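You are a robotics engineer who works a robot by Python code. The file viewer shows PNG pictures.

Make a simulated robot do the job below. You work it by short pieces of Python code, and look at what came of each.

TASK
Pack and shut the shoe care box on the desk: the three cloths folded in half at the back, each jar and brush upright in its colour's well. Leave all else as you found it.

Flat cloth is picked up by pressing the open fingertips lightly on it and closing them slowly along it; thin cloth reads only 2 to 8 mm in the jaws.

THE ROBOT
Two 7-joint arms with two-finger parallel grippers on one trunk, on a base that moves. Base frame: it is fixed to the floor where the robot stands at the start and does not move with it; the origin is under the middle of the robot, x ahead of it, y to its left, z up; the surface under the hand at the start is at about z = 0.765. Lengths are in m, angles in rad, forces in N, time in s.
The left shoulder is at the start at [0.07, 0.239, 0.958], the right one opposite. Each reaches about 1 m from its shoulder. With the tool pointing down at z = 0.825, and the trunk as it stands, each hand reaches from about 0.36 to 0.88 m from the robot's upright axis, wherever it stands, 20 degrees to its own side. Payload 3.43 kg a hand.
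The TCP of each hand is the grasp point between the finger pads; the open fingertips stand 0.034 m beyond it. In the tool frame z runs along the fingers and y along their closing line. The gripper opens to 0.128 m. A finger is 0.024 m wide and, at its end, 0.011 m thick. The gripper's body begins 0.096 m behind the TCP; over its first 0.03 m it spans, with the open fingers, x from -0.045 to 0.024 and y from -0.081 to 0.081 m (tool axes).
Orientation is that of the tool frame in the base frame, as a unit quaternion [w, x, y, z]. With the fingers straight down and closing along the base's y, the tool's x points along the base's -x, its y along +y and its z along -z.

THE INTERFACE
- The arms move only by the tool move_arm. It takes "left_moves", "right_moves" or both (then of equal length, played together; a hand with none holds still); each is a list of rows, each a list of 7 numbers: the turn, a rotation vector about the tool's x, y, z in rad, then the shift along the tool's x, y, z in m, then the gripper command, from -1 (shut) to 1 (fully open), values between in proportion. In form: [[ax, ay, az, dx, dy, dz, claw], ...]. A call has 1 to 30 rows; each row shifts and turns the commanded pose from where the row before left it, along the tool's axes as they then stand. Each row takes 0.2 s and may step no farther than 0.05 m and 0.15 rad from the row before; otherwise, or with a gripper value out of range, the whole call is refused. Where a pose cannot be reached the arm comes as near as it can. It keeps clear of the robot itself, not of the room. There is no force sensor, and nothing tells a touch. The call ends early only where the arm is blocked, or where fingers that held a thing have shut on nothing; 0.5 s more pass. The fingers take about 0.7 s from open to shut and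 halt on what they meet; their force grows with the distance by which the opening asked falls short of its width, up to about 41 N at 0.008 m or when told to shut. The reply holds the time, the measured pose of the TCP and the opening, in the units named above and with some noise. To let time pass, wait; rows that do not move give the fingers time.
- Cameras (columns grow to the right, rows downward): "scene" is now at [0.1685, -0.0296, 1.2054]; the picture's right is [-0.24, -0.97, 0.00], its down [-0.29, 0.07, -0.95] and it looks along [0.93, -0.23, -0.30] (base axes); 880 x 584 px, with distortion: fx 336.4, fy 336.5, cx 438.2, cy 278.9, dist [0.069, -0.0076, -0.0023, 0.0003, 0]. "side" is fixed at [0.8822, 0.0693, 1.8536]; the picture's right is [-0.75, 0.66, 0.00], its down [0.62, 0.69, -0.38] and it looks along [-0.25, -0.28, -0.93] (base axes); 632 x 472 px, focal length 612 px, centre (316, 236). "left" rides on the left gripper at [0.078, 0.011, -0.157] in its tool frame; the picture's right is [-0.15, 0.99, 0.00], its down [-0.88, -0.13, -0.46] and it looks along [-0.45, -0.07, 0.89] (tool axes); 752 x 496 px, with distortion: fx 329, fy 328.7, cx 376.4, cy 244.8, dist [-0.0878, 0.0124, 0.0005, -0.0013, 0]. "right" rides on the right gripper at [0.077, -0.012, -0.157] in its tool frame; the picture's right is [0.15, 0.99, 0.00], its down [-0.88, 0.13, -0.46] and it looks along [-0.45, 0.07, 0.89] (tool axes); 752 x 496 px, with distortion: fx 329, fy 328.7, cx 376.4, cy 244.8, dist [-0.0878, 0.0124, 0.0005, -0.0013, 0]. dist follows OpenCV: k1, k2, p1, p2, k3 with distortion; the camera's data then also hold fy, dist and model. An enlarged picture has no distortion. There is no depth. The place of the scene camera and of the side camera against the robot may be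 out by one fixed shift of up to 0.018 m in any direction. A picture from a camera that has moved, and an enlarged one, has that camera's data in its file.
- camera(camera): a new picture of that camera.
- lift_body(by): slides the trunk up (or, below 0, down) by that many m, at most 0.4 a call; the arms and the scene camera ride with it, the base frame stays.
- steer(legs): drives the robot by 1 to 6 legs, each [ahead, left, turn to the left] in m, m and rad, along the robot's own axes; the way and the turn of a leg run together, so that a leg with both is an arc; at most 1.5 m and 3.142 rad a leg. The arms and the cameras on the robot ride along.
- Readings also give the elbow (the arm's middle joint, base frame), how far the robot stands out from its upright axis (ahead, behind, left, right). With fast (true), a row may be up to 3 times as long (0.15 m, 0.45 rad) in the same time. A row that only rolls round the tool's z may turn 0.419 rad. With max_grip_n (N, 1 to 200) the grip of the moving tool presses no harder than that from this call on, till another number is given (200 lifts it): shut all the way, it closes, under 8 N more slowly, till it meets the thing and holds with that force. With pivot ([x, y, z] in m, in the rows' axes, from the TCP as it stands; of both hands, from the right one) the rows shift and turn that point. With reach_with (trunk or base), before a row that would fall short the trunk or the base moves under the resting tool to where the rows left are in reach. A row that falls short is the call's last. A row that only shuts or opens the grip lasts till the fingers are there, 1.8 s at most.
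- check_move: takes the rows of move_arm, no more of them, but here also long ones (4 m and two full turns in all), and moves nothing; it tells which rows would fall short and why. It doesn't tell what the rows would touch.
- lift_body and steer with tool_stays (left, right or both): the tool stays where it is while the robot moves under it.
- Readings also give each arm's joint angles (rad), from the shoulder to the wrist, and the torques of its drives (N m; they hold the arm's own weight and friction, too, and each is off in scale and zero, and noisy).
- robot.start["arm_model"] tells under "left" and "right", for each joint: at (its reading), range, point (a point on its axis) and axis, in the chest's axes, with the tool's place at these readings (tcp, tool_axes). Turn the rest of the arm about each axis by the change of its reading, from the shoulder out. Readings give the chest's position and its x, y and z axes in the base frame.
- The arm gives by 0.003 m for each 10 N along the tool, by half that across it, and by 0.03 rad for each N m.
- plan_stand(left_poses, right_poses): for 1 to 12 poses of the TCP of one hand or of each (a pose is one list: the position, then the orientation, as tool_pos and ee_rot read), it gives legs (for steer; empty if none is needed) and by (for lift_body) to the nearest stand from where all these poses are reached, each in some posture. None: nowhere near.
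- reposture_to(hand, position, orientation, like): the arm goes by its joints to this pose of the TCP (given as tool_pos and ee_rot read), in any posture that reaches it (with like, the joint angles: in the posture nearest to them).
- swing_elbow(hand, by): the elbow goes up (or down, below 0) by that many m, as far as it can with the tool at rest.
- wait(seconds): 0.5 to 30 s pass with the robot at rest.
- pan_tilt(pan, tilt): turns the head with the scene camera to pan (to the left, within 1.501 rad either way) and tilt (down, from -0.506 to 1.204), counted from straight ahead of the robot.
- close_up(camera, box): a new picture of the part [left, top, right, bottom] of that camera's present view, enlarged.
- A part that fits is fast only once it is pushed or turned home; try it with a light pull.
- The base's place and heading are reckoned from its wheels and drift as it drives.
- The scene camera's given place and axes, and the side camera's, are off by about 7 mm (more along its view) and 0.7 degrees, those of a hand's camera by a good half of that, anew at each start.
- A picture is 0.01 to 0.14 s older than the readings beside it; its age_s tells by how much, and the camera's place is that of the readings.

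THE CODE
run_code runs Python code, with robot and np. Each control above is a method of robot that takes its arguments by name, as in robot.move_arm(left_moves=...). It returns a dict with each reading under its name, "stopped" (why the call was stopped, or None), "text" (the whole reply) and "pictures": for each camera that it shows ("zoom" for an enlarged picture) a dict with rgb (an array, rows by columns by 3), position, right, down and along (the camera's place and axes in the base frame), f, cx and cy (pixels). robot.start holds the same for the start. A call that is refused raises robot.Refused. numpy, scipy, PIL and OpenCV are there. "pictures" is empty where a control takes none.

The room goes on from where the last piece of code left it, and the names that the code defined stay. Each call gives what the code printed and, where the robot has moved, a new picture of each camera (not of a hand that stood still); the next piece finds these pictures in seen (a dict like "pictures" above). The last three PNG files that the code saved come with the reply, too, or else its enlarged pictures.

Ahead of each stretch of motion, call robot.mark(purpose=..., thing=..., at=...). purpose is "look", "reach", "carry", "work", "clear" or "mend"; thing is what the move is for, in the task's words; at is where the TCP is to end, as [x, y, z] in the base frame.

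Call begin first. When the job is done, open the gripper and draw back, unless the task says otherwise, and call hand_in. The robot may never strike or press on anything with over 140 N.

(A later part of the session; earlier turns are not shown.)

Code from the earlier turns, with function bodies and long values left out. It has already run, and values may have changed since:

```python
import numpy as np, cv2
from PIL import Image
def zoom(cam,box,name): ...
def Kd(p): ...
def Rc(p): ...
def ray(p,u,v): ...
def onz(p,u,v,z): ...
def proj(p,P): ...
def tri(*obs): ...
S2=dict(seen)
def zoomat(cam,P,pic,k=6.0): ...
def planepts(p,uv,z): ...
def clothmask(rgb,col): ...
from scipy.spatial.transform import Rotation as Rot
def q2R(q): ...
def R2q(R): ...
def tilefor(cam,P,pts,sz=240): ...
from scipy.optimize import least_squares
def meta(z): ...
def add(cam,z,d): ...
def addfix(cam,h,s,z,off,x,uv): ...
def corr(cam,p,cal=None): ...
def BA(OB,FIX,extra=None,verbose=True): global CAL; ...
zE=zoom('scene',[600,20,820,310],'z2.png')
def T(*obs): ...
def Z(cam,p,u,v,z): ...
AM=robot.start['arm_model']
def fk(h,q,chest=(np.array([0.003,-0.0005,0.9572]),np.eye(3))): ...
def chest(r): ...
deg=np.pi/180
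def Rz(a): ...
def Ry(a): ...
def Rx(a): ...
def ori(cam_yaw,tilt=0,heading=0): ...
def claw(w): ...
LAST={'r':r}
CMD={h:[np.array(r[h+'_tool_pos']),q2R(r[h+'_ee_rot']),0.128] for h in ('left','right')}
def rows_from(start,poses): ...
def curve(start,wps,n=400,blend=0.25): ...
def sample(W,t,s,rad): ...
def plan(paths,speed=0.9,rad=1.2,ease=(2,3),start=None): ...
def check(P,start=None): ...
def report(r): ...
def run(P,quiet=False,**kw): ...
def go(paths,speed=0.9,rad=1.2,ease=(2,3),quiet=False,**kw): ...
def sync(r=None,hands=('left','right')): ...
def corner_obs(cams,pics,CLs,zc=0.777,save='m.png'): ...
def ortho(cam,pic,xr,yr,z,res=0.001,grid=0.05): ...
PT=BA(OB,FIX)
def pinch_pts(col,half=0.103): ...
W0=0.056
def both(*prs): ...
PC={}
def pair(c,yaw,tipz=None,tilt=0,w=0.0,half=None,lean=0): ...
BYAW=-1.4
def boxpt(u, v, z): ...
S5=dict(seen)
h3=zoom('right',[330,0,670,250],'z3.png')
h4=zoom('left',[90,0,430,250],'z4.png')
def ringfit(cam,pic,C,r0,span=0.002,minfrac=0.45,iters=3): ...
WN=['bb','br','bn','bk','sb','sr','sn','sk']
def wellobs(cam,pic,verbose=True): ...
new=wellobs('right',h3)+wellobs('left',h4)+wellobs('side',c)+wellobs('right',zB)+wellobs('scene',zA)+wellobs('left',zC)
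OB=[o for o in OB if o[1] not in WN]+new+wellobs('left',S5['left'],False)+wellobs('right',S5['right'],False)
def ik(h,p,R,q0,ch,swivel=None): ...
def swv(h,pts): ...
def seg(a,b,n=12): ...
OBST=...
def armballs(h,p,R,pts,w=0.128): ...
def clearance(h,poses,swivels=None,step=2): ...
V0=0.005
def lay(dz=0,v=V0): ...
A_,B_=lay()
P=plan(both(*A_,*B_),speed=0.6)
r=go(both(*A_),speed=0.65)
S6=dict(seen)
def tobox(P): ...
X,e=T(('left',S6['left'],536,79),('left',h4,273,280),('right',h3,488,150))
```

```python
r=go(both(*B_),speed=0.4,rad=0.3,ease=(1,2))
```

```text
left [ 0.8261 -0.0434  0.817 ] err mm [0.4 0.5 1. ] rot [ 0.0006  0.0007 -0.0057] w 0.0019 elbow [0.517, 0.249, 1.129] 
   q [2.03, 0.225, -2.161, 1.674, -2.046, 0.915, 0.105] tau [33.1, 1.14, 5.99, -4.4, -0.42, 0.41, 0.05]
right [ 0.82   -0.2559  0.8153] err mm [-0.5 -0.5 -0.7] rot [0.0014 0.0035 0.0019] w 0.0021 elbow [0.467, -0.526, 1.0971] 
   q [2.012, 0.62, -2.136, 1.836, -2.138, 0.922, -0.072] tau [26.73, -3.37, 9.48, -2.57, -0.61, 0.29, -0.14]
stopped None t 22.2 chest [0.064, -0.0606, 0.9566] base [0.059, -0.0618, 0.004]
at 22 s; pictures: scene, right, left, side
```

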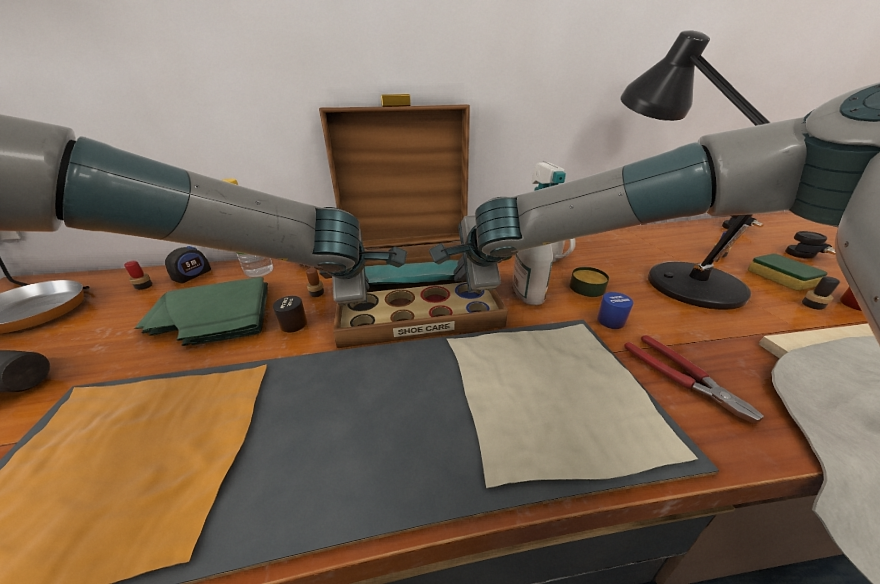

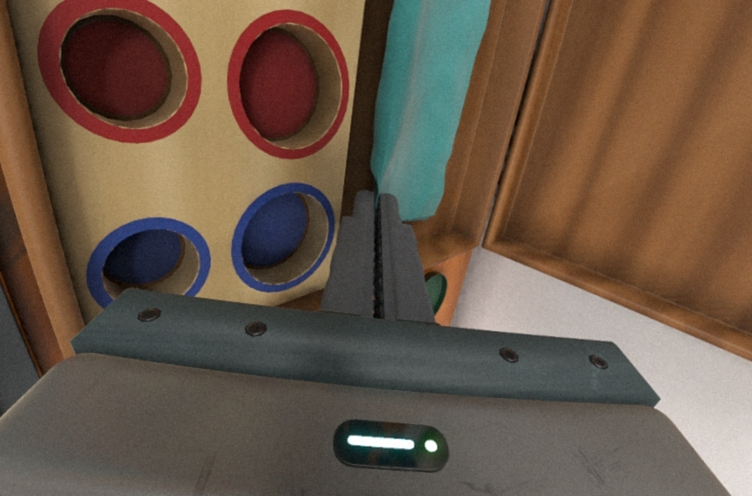

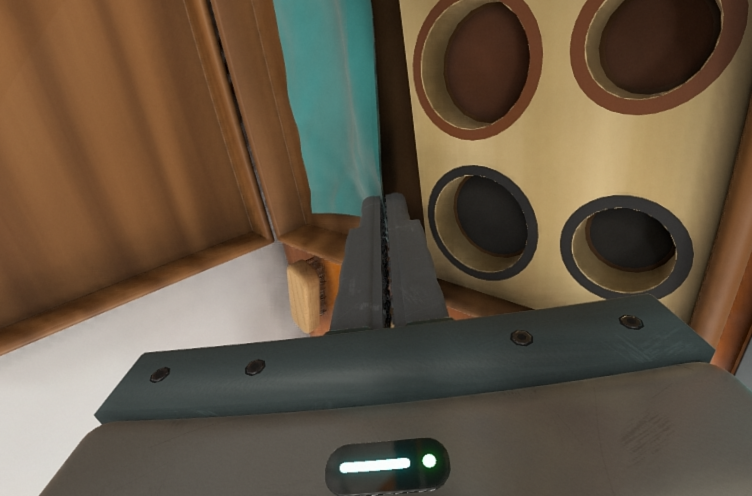

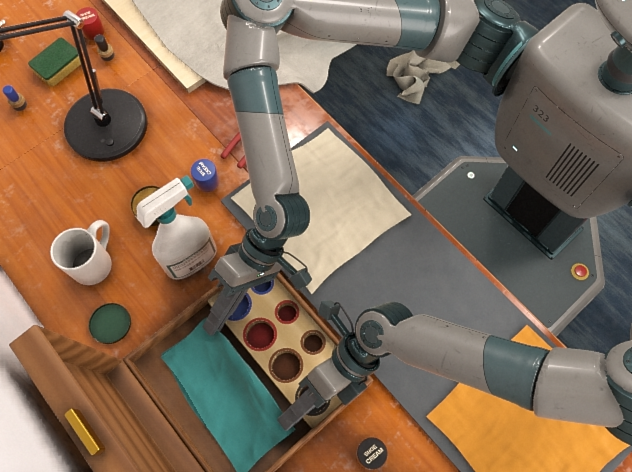

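```python
S7=dict(seen)
OB+=wellobs('left',S7['left'])+wellobs('right',S7['right'])
def release(u=0.030,z=0.792,v=V0,w=0.022):
    n=Rz(BYAW*deg)@np.array([np.sqrt(.5),0,np.sqrt(.5)]); a=Rz(BYAW*deg)@np.array([-np.sqrt(.5),0,np.sqrt(.5)])
    p0=boxpt(u,v,z); L=lambda p,w:pair(p,BYAW,tilt=45,lean=3,w=w)
    return [L(p0+n*w/4,w/2),L(p0+n*w/2,w),L(p0+n*w/2,w),L(p0+n*w/2+a*0.012,w),L(p0+n*w/2+a*0.03,w),L(p0+n*w/2+a*0.055,w+0.008)]
robot.mark(purpose='clear',thing='teal cloth',at=list(release()[-1]['left'][0]))
r=run(both(*release()))
```

```text
left [ 0.7943 -0.0426  0.8634] err mm [-0.3  0.5  0.7] rot [ 0.004   0.0025 -0.0028] w 0.0299 elbow [0.497, 0.259, 1.165] 
   q [2.126, 0.251, -2.133, 1.768, -1.974, 0.963, 0.105] tau [31.24, 0.7, 6.19, -4.73, -0.37, 0.09, 0.17]
right [ 0.7887 -0.2548  0.8628] err mm [-0.7 -0.2  0.1] rot [0.0014 0.0035 0.0019] w 0.0301 elbow [0.444, -0.5361, 1.129] 
   q [2.117, 0.649, -2.128, 1.927, -2.054, 0.976, -0.08] tau [24.24, -3.91, 9.44, -3.01, -0.75, -0.15, -0.03]
stopped None t 24.3 chest [0.0636, -0.0606, 0.9577] base [0.059, -0.0618, 0.004]
at 24 s; pictures: scene, right, left, side
```

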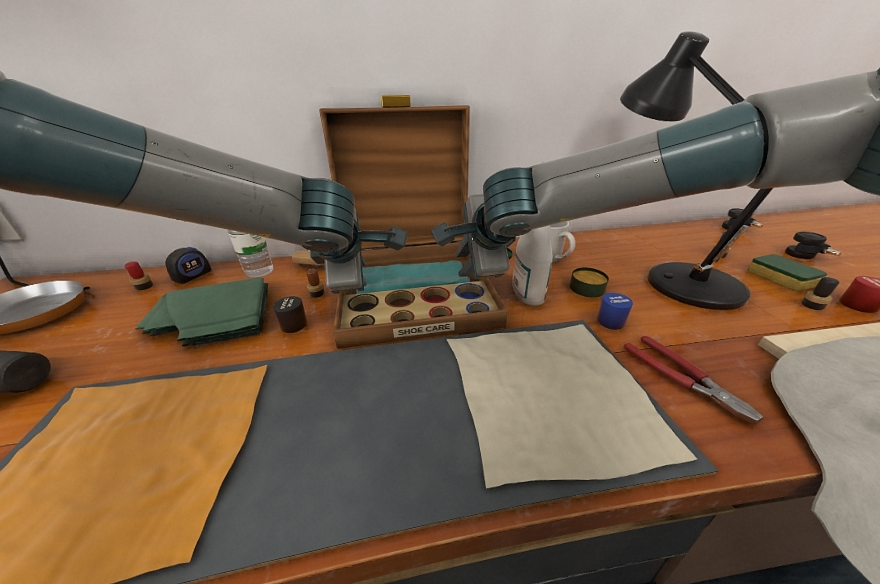

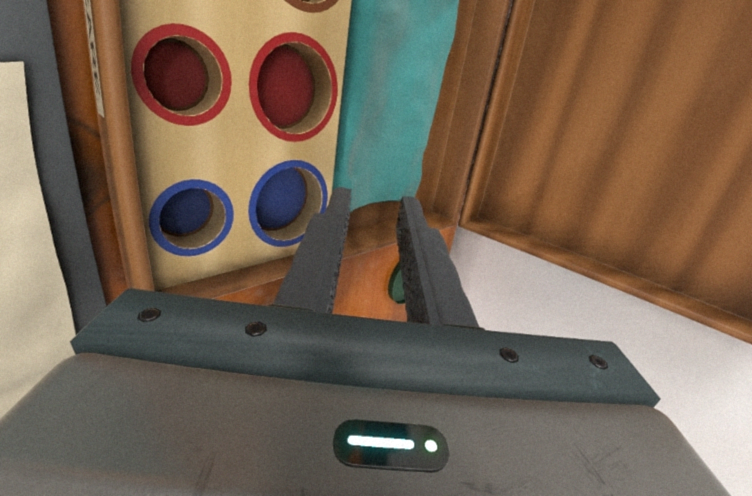

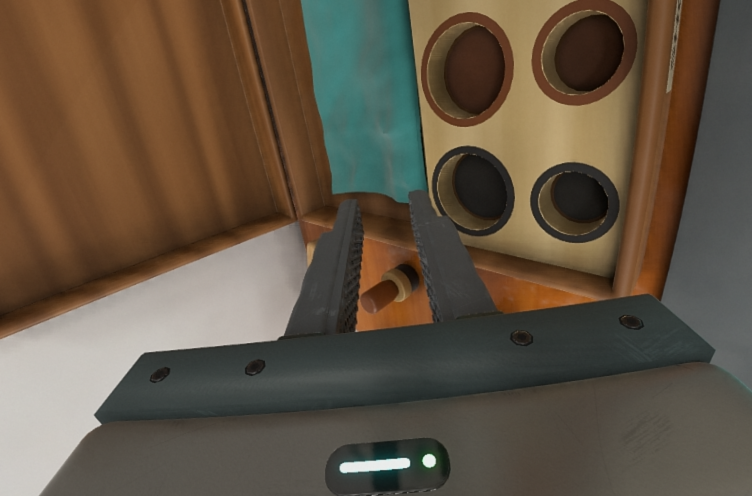

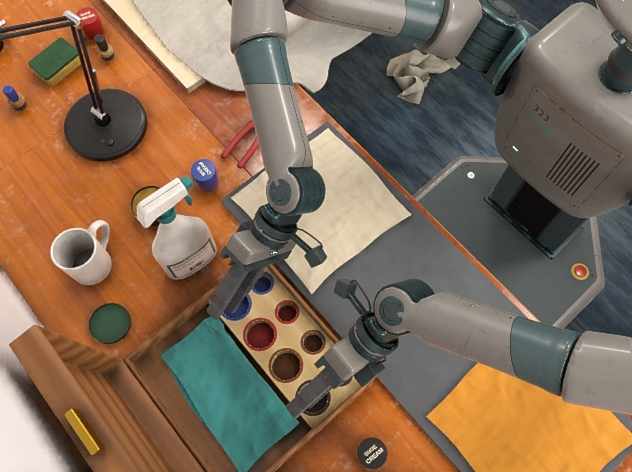

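```python
S8=dict(seen)
def boxview(name='m.png',z=0.778):
    h=robot.close_up(camera='side',box=[115,270,385,472])['pictures']['zoom']
    im,tp=ortho('side',h,(0.68,1.0),(-0.33,0.02),z,0.0005)
    cv2.polylines(im,[np.array([tp(boxpt(u,v,0)) for u,v in((0,-.146),(0,.146),(.164,.146),(.164,-.146))])],True,(255,0,0),1)
    Image.fromarray(im).save(name); return h
h=boxview()
c_,yaw=PC['cream']
P=plan(both(pair([0.64,-0.165,0.875],BYAW,tilt=20,lean=3,w=W0),pair(c_,yaw,0.83,w=W0,lean=1.5),pair(c_,yaw,0.782,w=W0)),speed=0.85)
print(len(P['left']),check(P),clearance('right',P['right'],[1.0,1.3]))
for S in (S7,S8):
  for cam in ('left','right'):
    for n in WN:
        f=ringfit(cam,S[cam],PT[n],{'b':0.0303,'s':0.0223}[n[0]],span=0.0035,minfrac=0.6,iters=4)
        if f: print(cam,n,np.round(1000*(f[0]-PT[n]),1)[:2],round(f[1],4),round(f[2],2),round(f[3]*1000,2))
```

```text
11 every row is in reach ({1.0: {'spray': 0.061}, 1.3: {'spray': 0.061}}, array([ 2.3689,  1.0706, -2.2928,  2.1691, -1.273 ,  1.3844, -0.5817]))
left bn [ 2.6 -0.3] 0.0304 0.75 0.1
left bk [ 3.2 -0.3] 0.0304 1.0 0.1
left sk [3.2 0.1] 0.0225 0.85 0.0
right bb [1.6 1.1] 0.0302 1.0 0.1
right br [1.7 0.6] 0.0303 0.93 0.09
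right sb [1.3 1.2] 0.0222 0.73 0.01
right sr [1.8 1.3] 0.0223 0.77 0.0
left bn [ 2.7 -0.4] 0.0304 1.0 0.09
left bk [ 3.4 -0.4] 0.0304 0.91 0.1
left sn [2.9 0.1] 0.0223 0.73 0.01
left sk [ 3.3 -0.1] 0.0224 0.95 0.09
right bb [1.6 0.9] 0.0302 0.81 0.1
right br [1.7 0.6] 0.0303 1.0 0.1
right sb [1.2 1.2] 0.0222 0.94 0.1
right sr [1.6 1.2] 0.0222 0.92 0.0
at 24 s; pictures: scene, side, m.png
```

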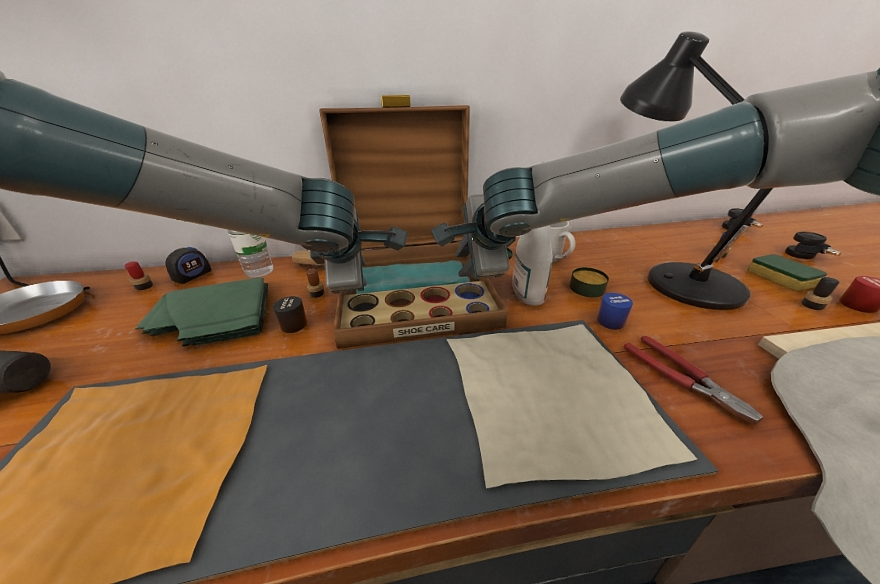

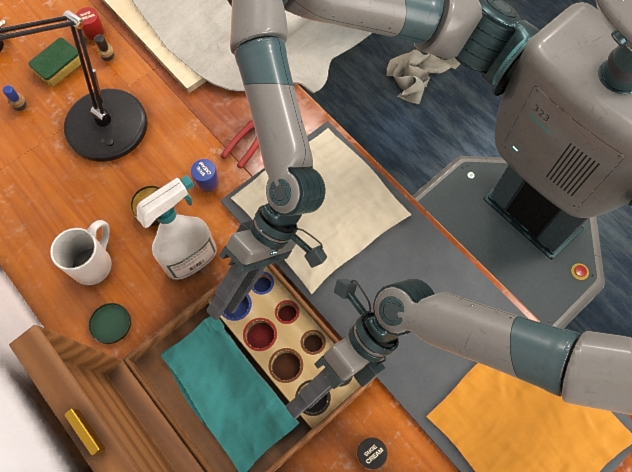

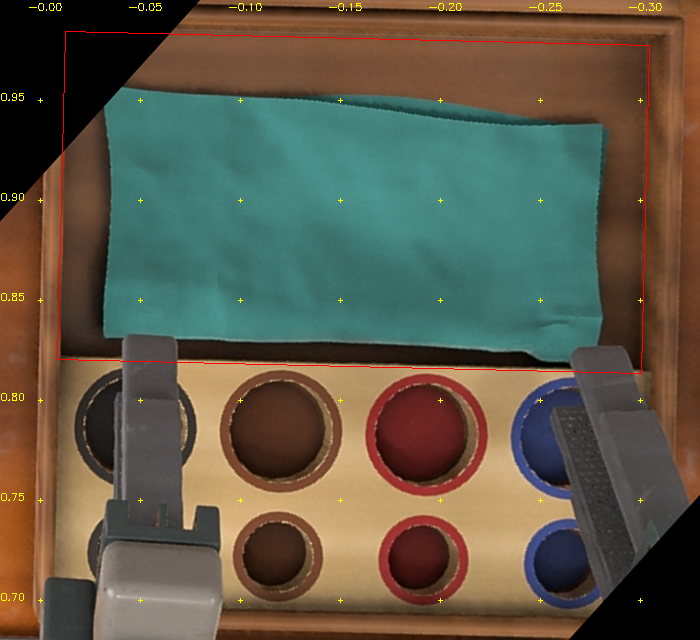

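```python
def reach_pinch(col,via):
    c_,yaw=PC[col]
    robot.mark(purpose='reach',thing=col+' cloth',at=list(pair(c_,yaw,0.772)['left'][0]))
    P=plan(both(*via,pair(c_,yaw,0.83,w=W0,lean=1.5),pair(c_,yaw,0.782,w=W0)),speed=0.85)
    for z in (0.776,0.772):
        for h in P: P[h].append(pair(c_,yaw,z,w=W0)[h])
    t=check(P); assert t=='every row is in reach',t
    r=run(P); assert not r['stopped']
    d=[r[h+'_tool_pos'][2]-CMD[h][0][2] for h in AM]
    if not all(0.0012<x<0.0036 for x in d): print('contact?',d); return r
    robot.mark(purpose='work',thing=col+' cloth',at=list(pair(c_,yaw,0.772)['left'][0]))
    return run(both(*[pair(c_,yaw,0.772,w=w) for w in (0.050,0.043,0.036,0.029,0.022,0.015,0.007,0.0,0.0)]))
r=reach_pinch('cream',[pair([0.64,-0.165,0.875],BYAW,tilt=20,lean=3,w=W0)])
```

```text
left [ 0.5373 -0.2065  0.8082] err mm [-0.4  0.3  2.2] rot [-0.0028  0.0001  0.0002] w 0.0549 elbow [0.508, 0.117, 1.151] 
   q [2.065, -0.073, -1.883, 1.677, -1.087, 1.206, -0.042] tau [25.09, 3.94, 5.12, -3.89, 0.17, 0.27, 0.04]
right [ 0.5255 -0.4151  0.8081] err mm [-1.2 -0.6  2.1] rot [-0.0015 -0.0014  0.0045] w 0.055 elbow [0.307, -0.671, 1.079] 
   q [2.253, 1.114, -2.149, 2.185, -1.316, 1.45, -0.55] tau [14.66, -10.9, 8.04, -1.53, 0.17, -0.1, -0.03]
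stopped None t 27.3 chest [0.0625, -0.0617, 0.9575] base [0.059, -0.0618, 0.004]
left [ 0.537  -0.2064  0.8082] err mm [-0.7  0.4  2.2] rot [-0.0042  0.0015 -0.0011] w 0.0021 elbow [0.509, 0.117, 1.15] 
   q [2.063, -0.073, -1.883, 1.676, -1.086, 1.208, -0.044] tau [25.34, 3.96, 4.92, -4.0, -0.09, 0.2, 0.03]
right [ 0.5256 -0.4146  0.8081] err mm [-1.1 -0.1  2.1] rot [-0.0028  0.0001  0.0017] w 0.0021 elbow [0.307, -0.671, 1.078] 
   q [2.25, 1.112, -2.147, 2.183, -1.316, 1.452, -0.548] tau [14.54, -9.49, 6.95, -1.26, -0.11, 0.25, -0.09]
stopped None t 30.4 chest [0.0622, -0.0614, 0.9573] base [0.059, -0.0617, 0.004]
at 30 s; pictures: scene, right, left, side
```

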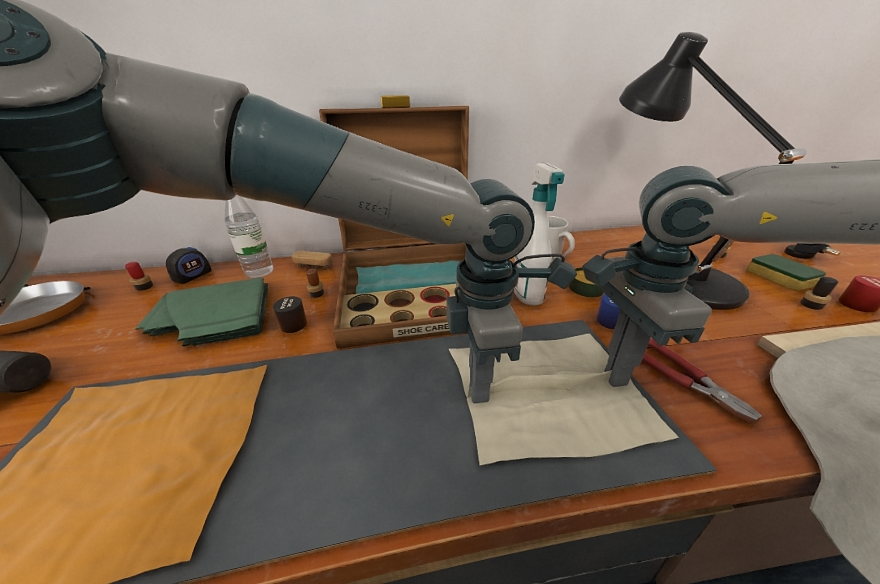

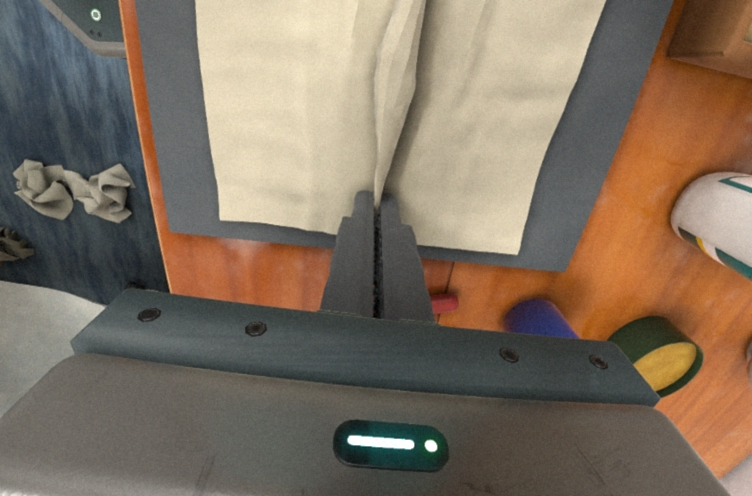

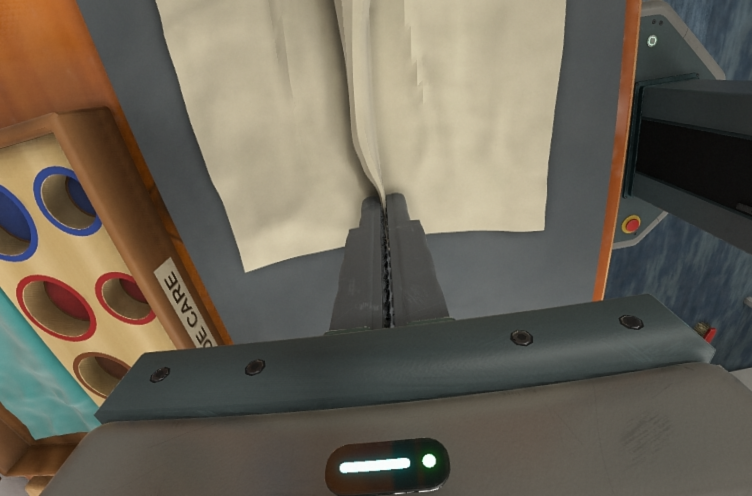

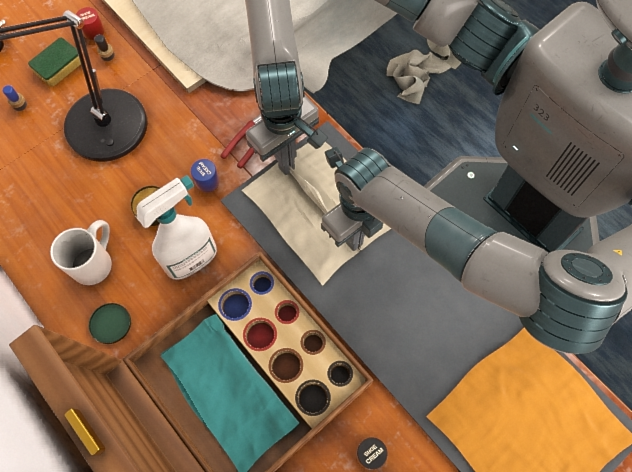

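```python
c_,yaw=PC['cream']
robot.mark(purpose='carry',thing='cream cloth',at=list(pair(boxpt(0.036,V0,0.80),BYAW,tilt=45)['left'][0]))
P=plan(both(pair(c_,yaw,0.90,lean=2),pair([0.63,-0.155,0.945],BYAW,tilt=15,lean=3)),speed=0.6)
print(len(P['left']),check(P),clearance('right',P['right'],[1.0,1.4]))
r=run(P)
print('swivel',[swv(h,fk(h,r[h+'_joint angles'],chest(r))[2]) for h in AM])
h1=zoom('scene',[310,235,550,375],'z1.png'); h2=zoom('side',[255,200,425,360],'z2.png')
```

```text
12 every row is in reach ({1.0: {'spray': 0.095}, 1.4: {'spray': 0.095}}, array([ 2.2313,  0.7426, -1.7581,  1.9279, -1.2507,  1.5103, -0.3935]))
left [ 0.6233 -0.0486  0.9778] err mm [-0.5  0.4  0. ] rot [ 0.0039 -0.      0.0019] w 0.0021 elbow [0.4489, 0.285, 1.225] 
   q [2.288, 0.321, -1.826, 1.768, -1.154, 1.342, -0.241] tau [26.63, 1.01, 5.7, -4.94, -0.27, 0.18, 0.01]
right [ 0.6181 -0.2606  0.9776] err mm [-0.5 -0.1 -0.2] rot [-0.0017  0.0029 -0.0026] w 0.0021 elbow [0.377, -0.558, 1.196] 
   q [2.372, 0.717, -1.943, 1.937, -1.178, 1.396, -0.429] tau [19.94, -6.89, 9.11, -4.28, -0.45, -0.18, 0.0]
stopped None t 33.4 chest [0.0632, -0.0605, 0.9576] base [0.059, -0.0618, 0.004]
swivel [np.float64(1.0791548230875274), np.float64(1.2578132476540516)]
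at 34 s; pictures: scene, right, left, side, z1.png, z2.png
```

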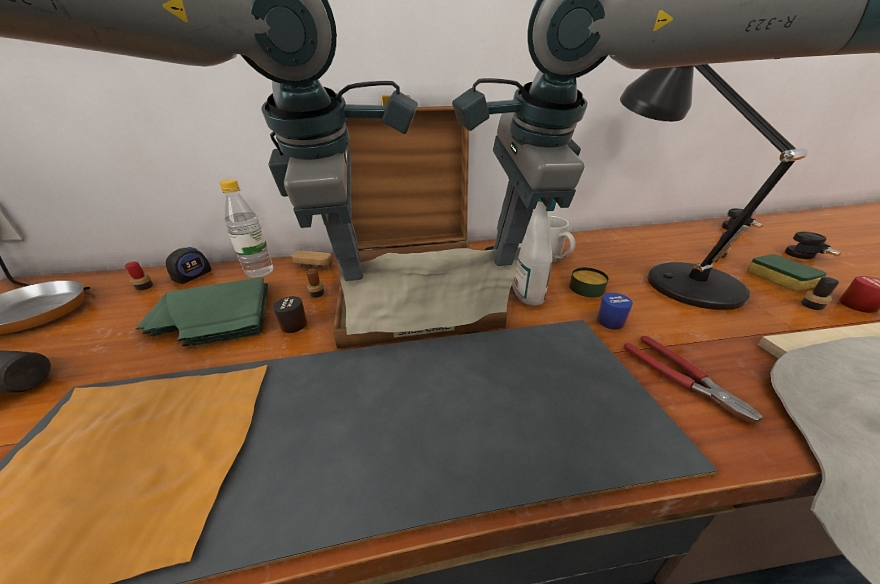

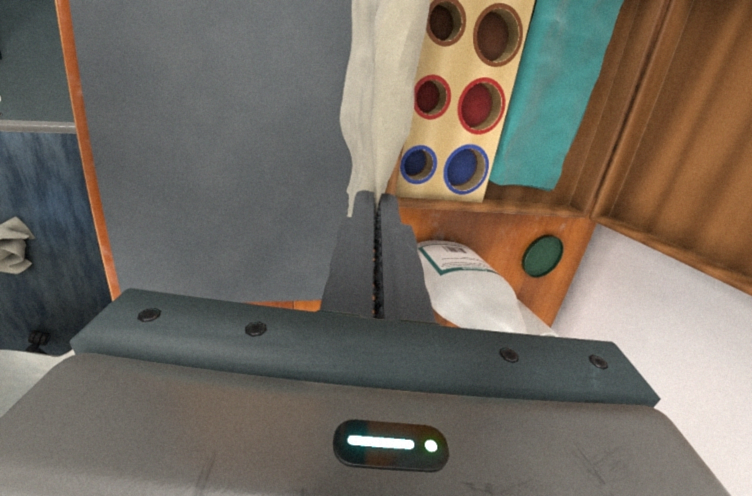

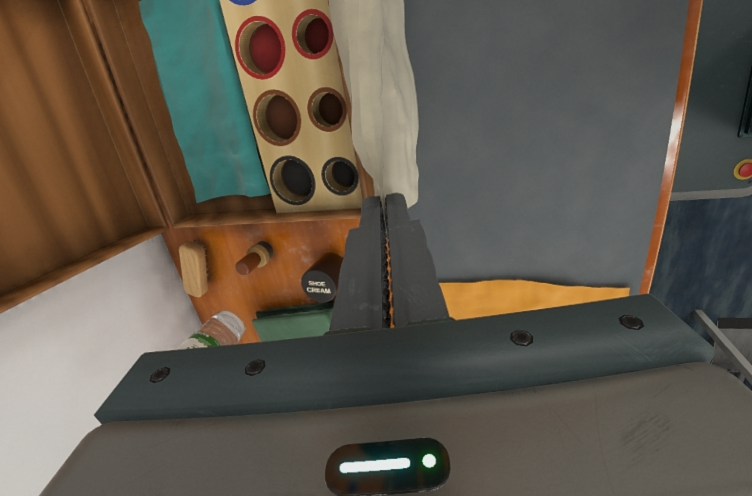

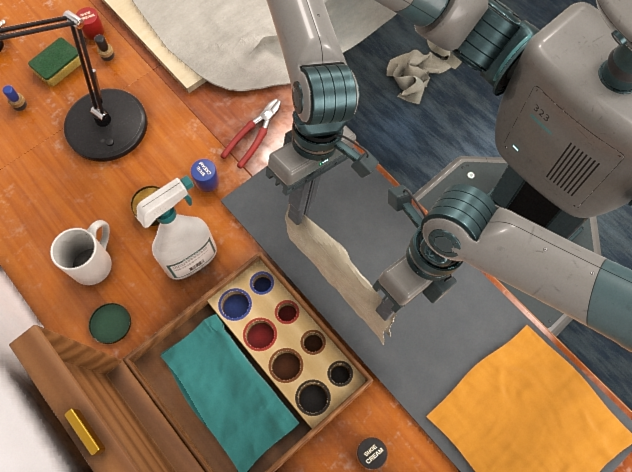

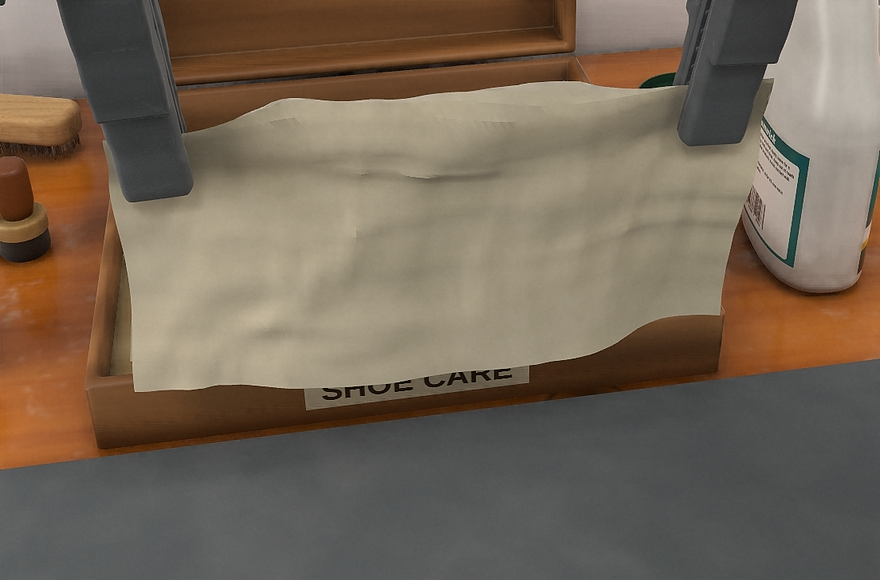

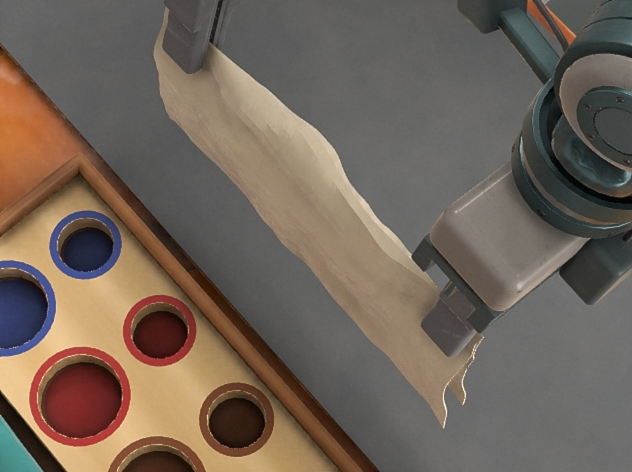

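```python
S9=dict(seen)
print('L',T(('scene',h1,135,392),('side',h2,464,403)),'R',T(('scene',h1,720,315),('side',h2,166,108)))
def drawobs(cam,pic):
    im=pic['rgb'].copy(); p=corr(cam,pic)
    for k,parts in OBST.items():
        for Q,rq in parts:
            for q_ in Q[::2]:
                d=(q_-p['position'])@p['along']
                if d>0.05:
                    u,v=proj(p,q_)[0]
                    if abs(u)<3000 and abs(v)<3000: cv2.circle(im,(int(u),int(v)),int(p['f']*rq/d),(0,255,0),1)
    return im
Image.fromarray(drawobs('scene',zE)).save('z1.png'); Image.fromarray(drawobs('side',S2['side'])).save('z2.png')
def lay(dz=0,v=V0):
    L=lambda u,z,t:pair(boxpt(u,v,z+dz),BYAW,tilt=t,lean=3)
    return [L(0.0,0.94,35),L(0.142,0.903,45)],[L(0.14,0.882,45),L(0.112,0.858,45),L(0.074,0.823,45),L(0.047,0.797,45),L(0.035,0.792,45)]
A_,B_=lay(0.008)
P=plan(both(*A_,*B_),speed=0.6); print(check(P)); print(clearance('right',P['right'],[1.1,1.26,1.4,1.55],step=1))
```

```text
L (array([ 0.6302, -0.0275,  0.8475]), [0.0004, 0.0004]) R (array([ 0.6351, -0.2784,  0.8423]), [0.0006, 0.0006])
every row is in reach
({1.1: {'spray': 0.035}, 1.26: {'spray': 0.029}, 1.4: {'spray': 0.023}, 1.55: {'spray': 0.017}}, array([ 1.6488,  0.6978, -1.5926,  1.8031, -2.2211,  1.2246, -0.3377]))
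at 34 s; pictures: scene, side, z1.png, z2.png
```

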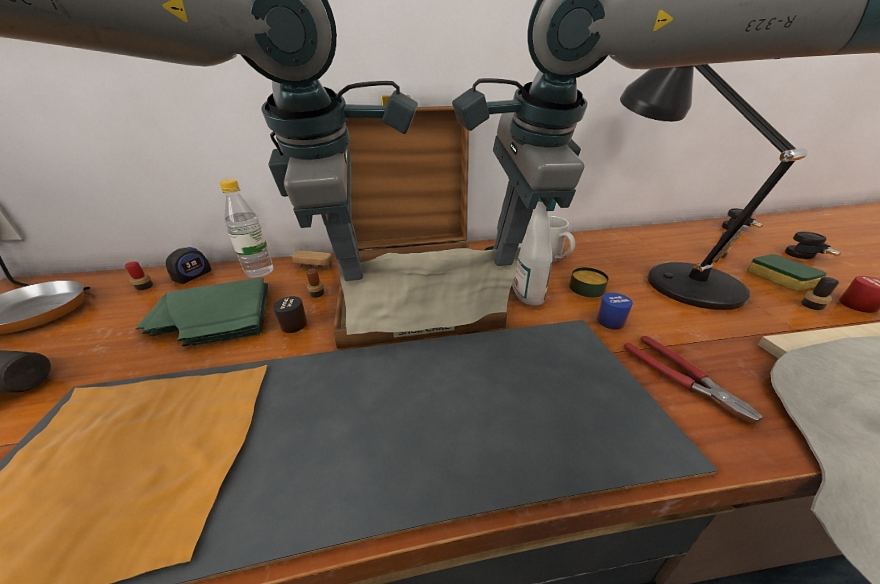

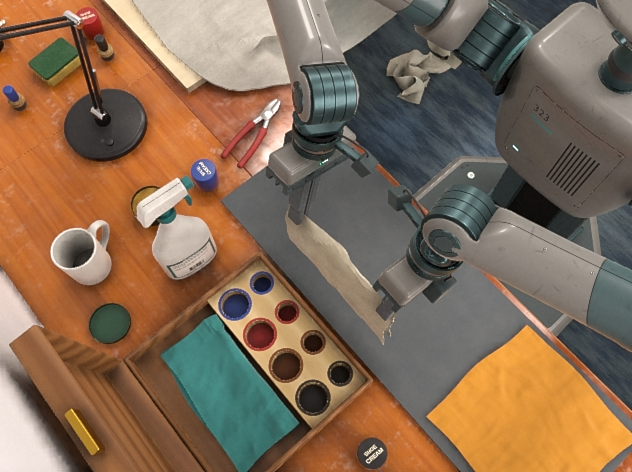

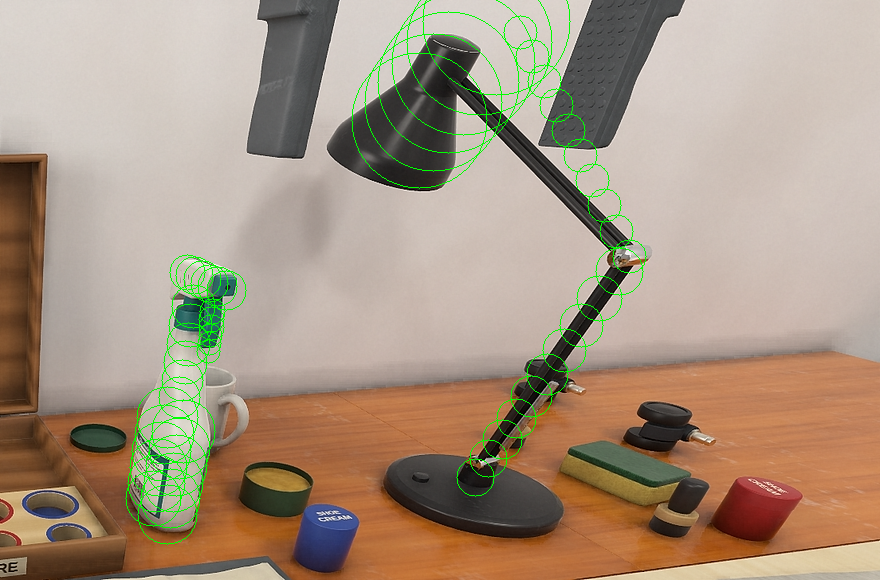

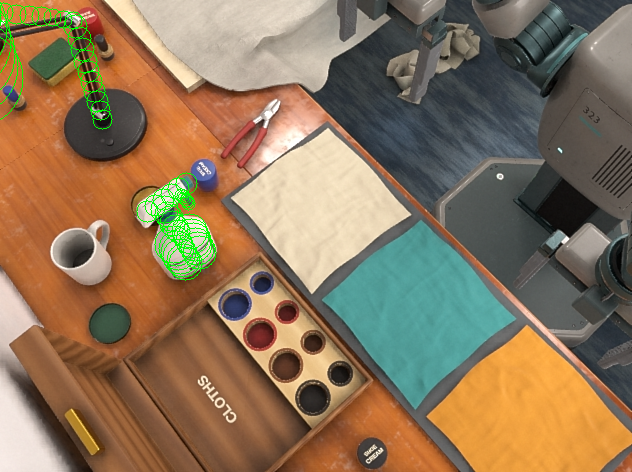

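```python
def laydown(dz,v):
    A_,B_=lay(dz,v)
    P1=plan(both(*A_),speed=0.65,ease=(2,4)); st={h:P1[h][-1] for h in P1}
    P2=plan(both(*B_),speed=0.4,rad=0.3,ease=(2,2),start=st)
    P={h:P1[h]+P2[h] for h in P1}; t=check(P); assert t=='every row is in reach',t
    return run(P)
r=laydown(0.006,0.003)
```

```text
left [ 0.8311 -0.0453  0.8224] err mm [0.5 0.7 0.4] rot [ 0.0003  0.0026 -0.0013] w 0.0021 elbow [0.52, 0.252, 1.121] 
   q [2.005, 0.234, -2.115, 1.651, -2.039, 0.944, 0.063] tau [33.41, 0.98, 6.45, -4.04, -0.48, 0.34, 0.1]
right [ 0.8247 -0.2582  0.822 ] err mm [-0.8 -0.7 -0. ] rot [0.002  0.0004 0.0005] w 0.0021 elbow [0.466, -0.529, 1.093] 
   q [2.0, 0.63, -2.103, 1.822, -2.128, 0.939, -0.103] tau [27.44, -2.47, 9.75, -2.64, -0.67, 0.08, -0.11]
stopped None t 38.6 chest [0.0641, -0.0605, 0.9573] base [0.059, -0.0618, 0.004]
at 39 s; pictures: scene, right, left, side
```

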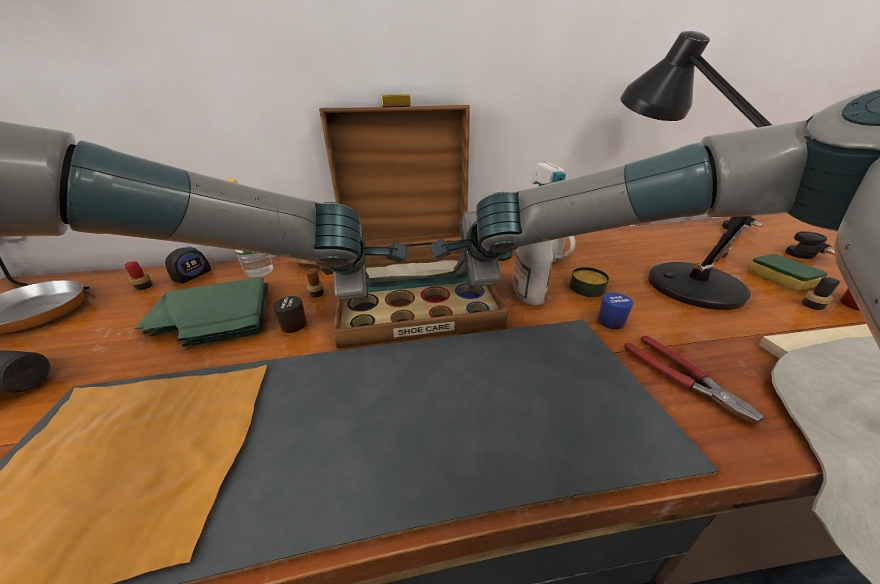

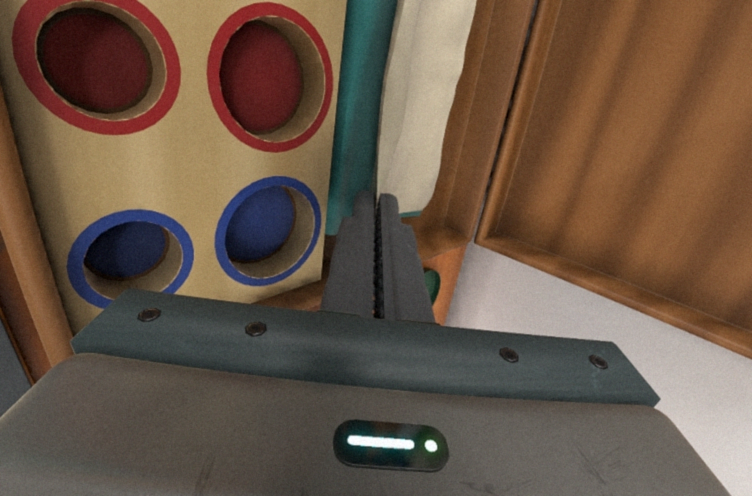

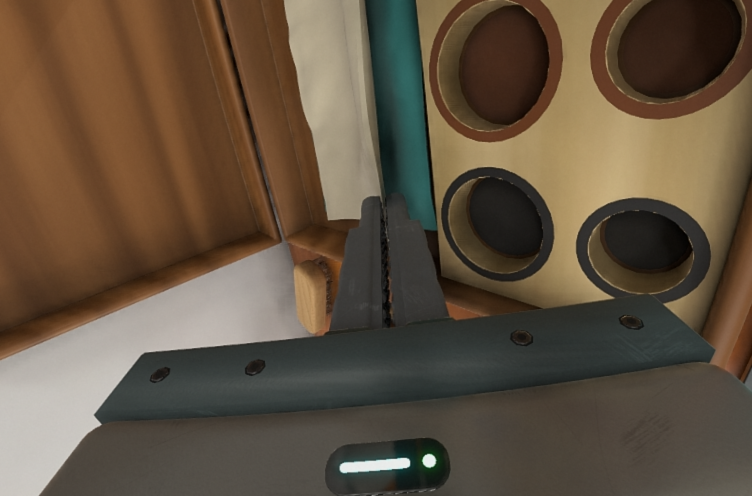

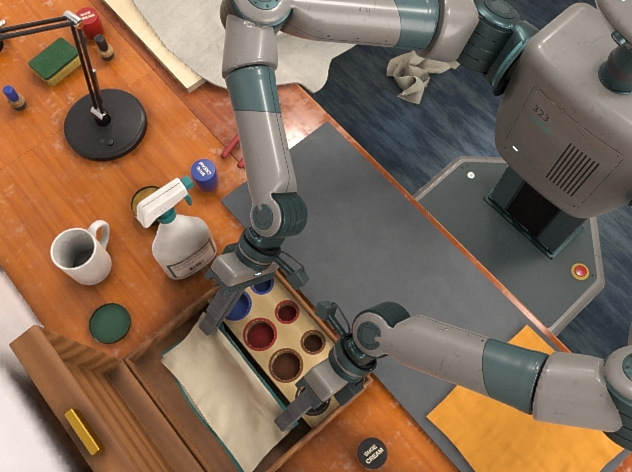

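```python
S10=dict(seen)
rel=release(0.035,0.798,0.003)
robot.mark(purpose='clear',thing='cream cloth',at=list(rel[-1]['left'][0]))
r=run(both(*rel),quiet=True); assert not r['stopped']
S11=r['pictures']
r=reach_pinch('orange',[pair([0.70,-0.07,0.88],BYAW,tilt=28,lean=3,w=W0)])
h=boxview()
```

```text
left [0.5506 0.339  0.8081] err mm [-0.4  2.7  2.1] rot [-0.0001 -0.0028 -0.0017] w 0.0541 elbow [0.295, 0.562, 1.064] 
   q [2.232, 1.161, -2.142, 2.066, -1.335, 1.496, -0.801] tau [16.23, -8.84, 5.79, -1.76, 0.3, -0.05, 0.11]
right [0.5394 0.1294 0.8083] err mm [-1.1  0.9  2.3] rot [ 0.0014  0.0014 -0.0003] w 0.0541 elbow [0.51, -0.2, 1.13] 
   q [2.016, -0.161, -1.833, 1.55, -1.105, 1.272, 0.061] tau [23.28, 4.94, 7.74, -3.33, 0.04, 0.02, 0.01]
stopped None t 44.1 chest [0.0628, -0.0578, 0.9574] base [0.059, -0.0617, 0.004]
left [0.5506 0.3385 0.8081] err mm [-0.4  2.2  2.1] rot [ 0.0015  0.0042 -0.0059] w 0.0021 elbow [0.296, 0.5611, 1.064] 
   q [2.227, 1.159, -2.138, 2.063, -1.333, 1.499, -0.803] tau [16.46, -8.42, 5.75, -3.12, -0.2, 0.14, 0.04]
right [0.5398 0.1301 0.8083] err mm [-0.7  1.6  2.3] rot [-0.0028  0.0001 -0.0017] w 0.0073 elbow [0.51, -0.198, 1.13] 
   q [2.016, -0.166, -1.833, 1.541, -1.103, 1.278, 0.059] tau [23.03, 4.63, 6.76, -2.62, -0.03, 0.04, -0.08]
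stopped None t 52.1 chest [0.0623, -0.0581, 0.9573] base [0.059, -0.0618, 0.004]
at 52 s; pictures: scene, right, left, side, m.png
```

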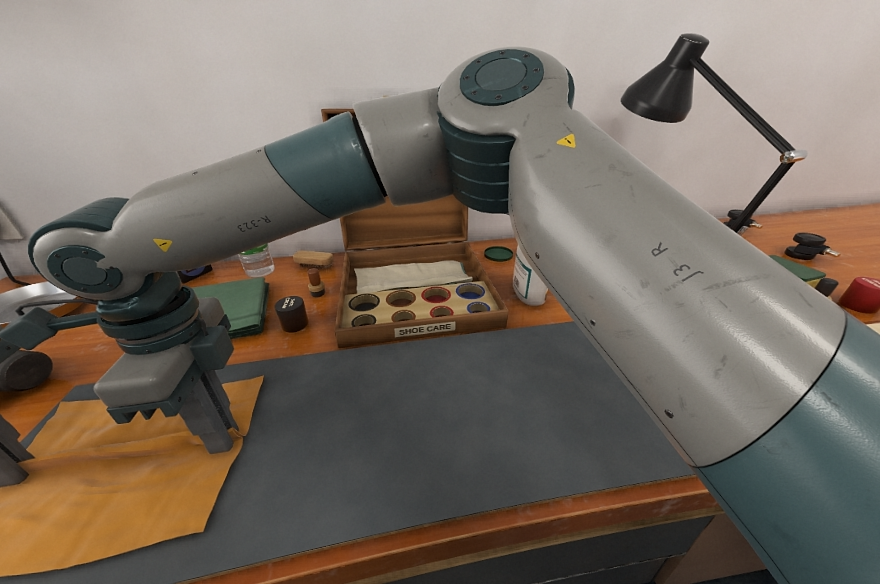

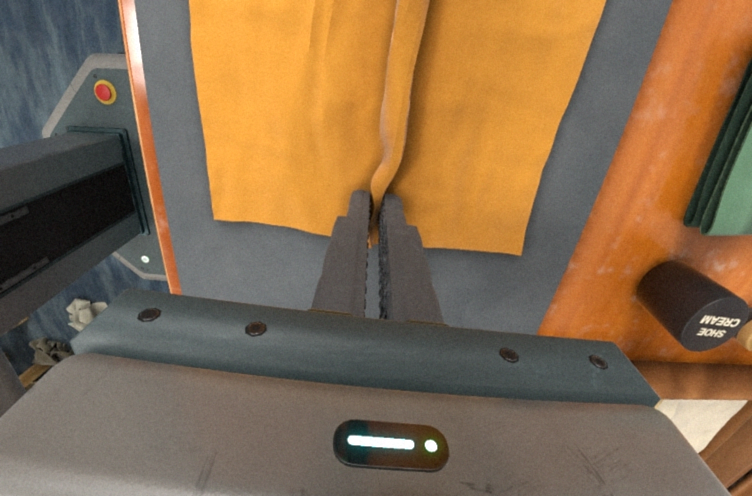

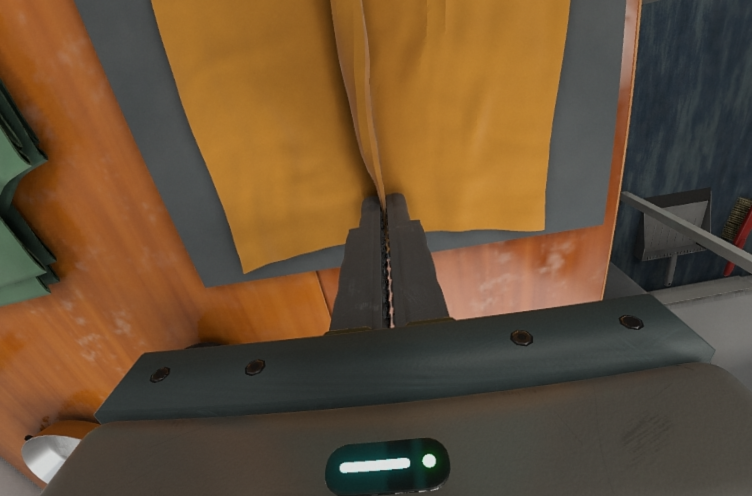

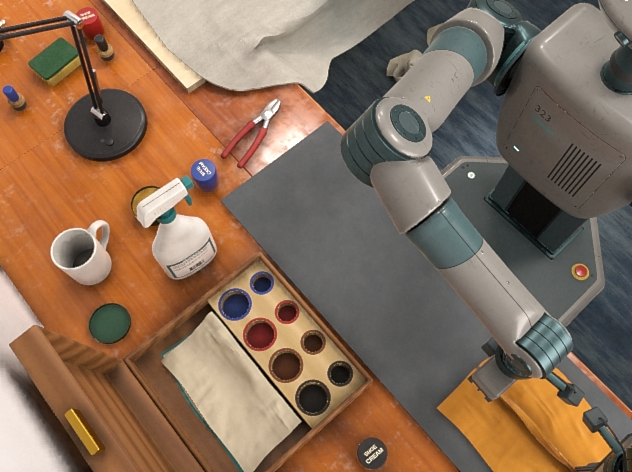

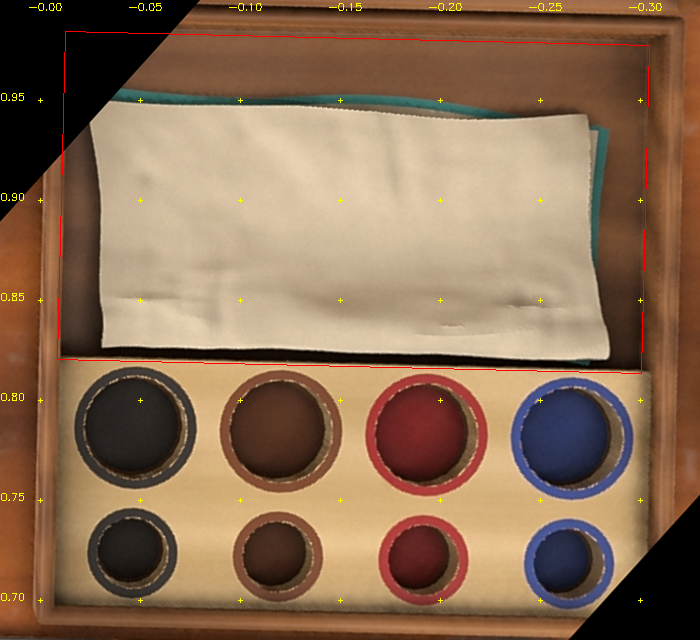

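```python
c_,yaw=PC['orange']
robot.mark(purpose='carry',thing='orange cloth',at=list(pair(boxpt(0.044,V0,0.805),BYAW,tilt=45)['left'][0]))
P=plan(both(pair(c_,yaw,0.915,lean=2),pair([0.63,-0.13,0.95],BYAW,tilt=15,lean=3)),speed=0.65)
t=check(P); print(len(P['left']),t); assert t=='every row is in reach'
r=run(P)
print('swivel',[swv(h,fk(h,r[h+'_joint angles'],chest(r))[2]) for h in AM])
h1=zoom('scene',[290,225,530,375],'z1.png'); h2=zoom('side',[265,210,435,370],'z2.png')
```

```text
18 every row is in reach
left [ 0.6235 -0.0231  0.9832] err mm [-0.3  0.9  0.4] rot [ 0.0001 -0.0014 -0.0014] w 0.0021 elbow [0.43, 0.304, 1.237] 
   q [2.346, 0.367, -1.894, 1.794, -1.11, 1.302, -0.298] tau [25.67, 0.05, 5.97, -5.44, -0.28, 0.14, 0.11]
right [ 0.6182 -0.2363  0.9827] err mm [-0.4 -0.8 -0.1] rot [-0.0021  0.0028  0.0002] w 0.0021 elbow [0.403, -0.547, 1.177] 
   q [2.267, 0.689, -1.782, 1.922, -1.22, 1.485, -0.36] tau [21.07, -4.51, 8.18, -4.18, -0.53, 0.2, -0.12]
stopped None t 56.3 chest [0.0632, -0.0604, 0.9566] base [0.059, -0.0617, 0.004]
swivel [np.float64(1.041436070652706), np.float64(1.3430198669128983)]
at 57 s; pictures: scene, right, left, side, z1.png, z2.png
```

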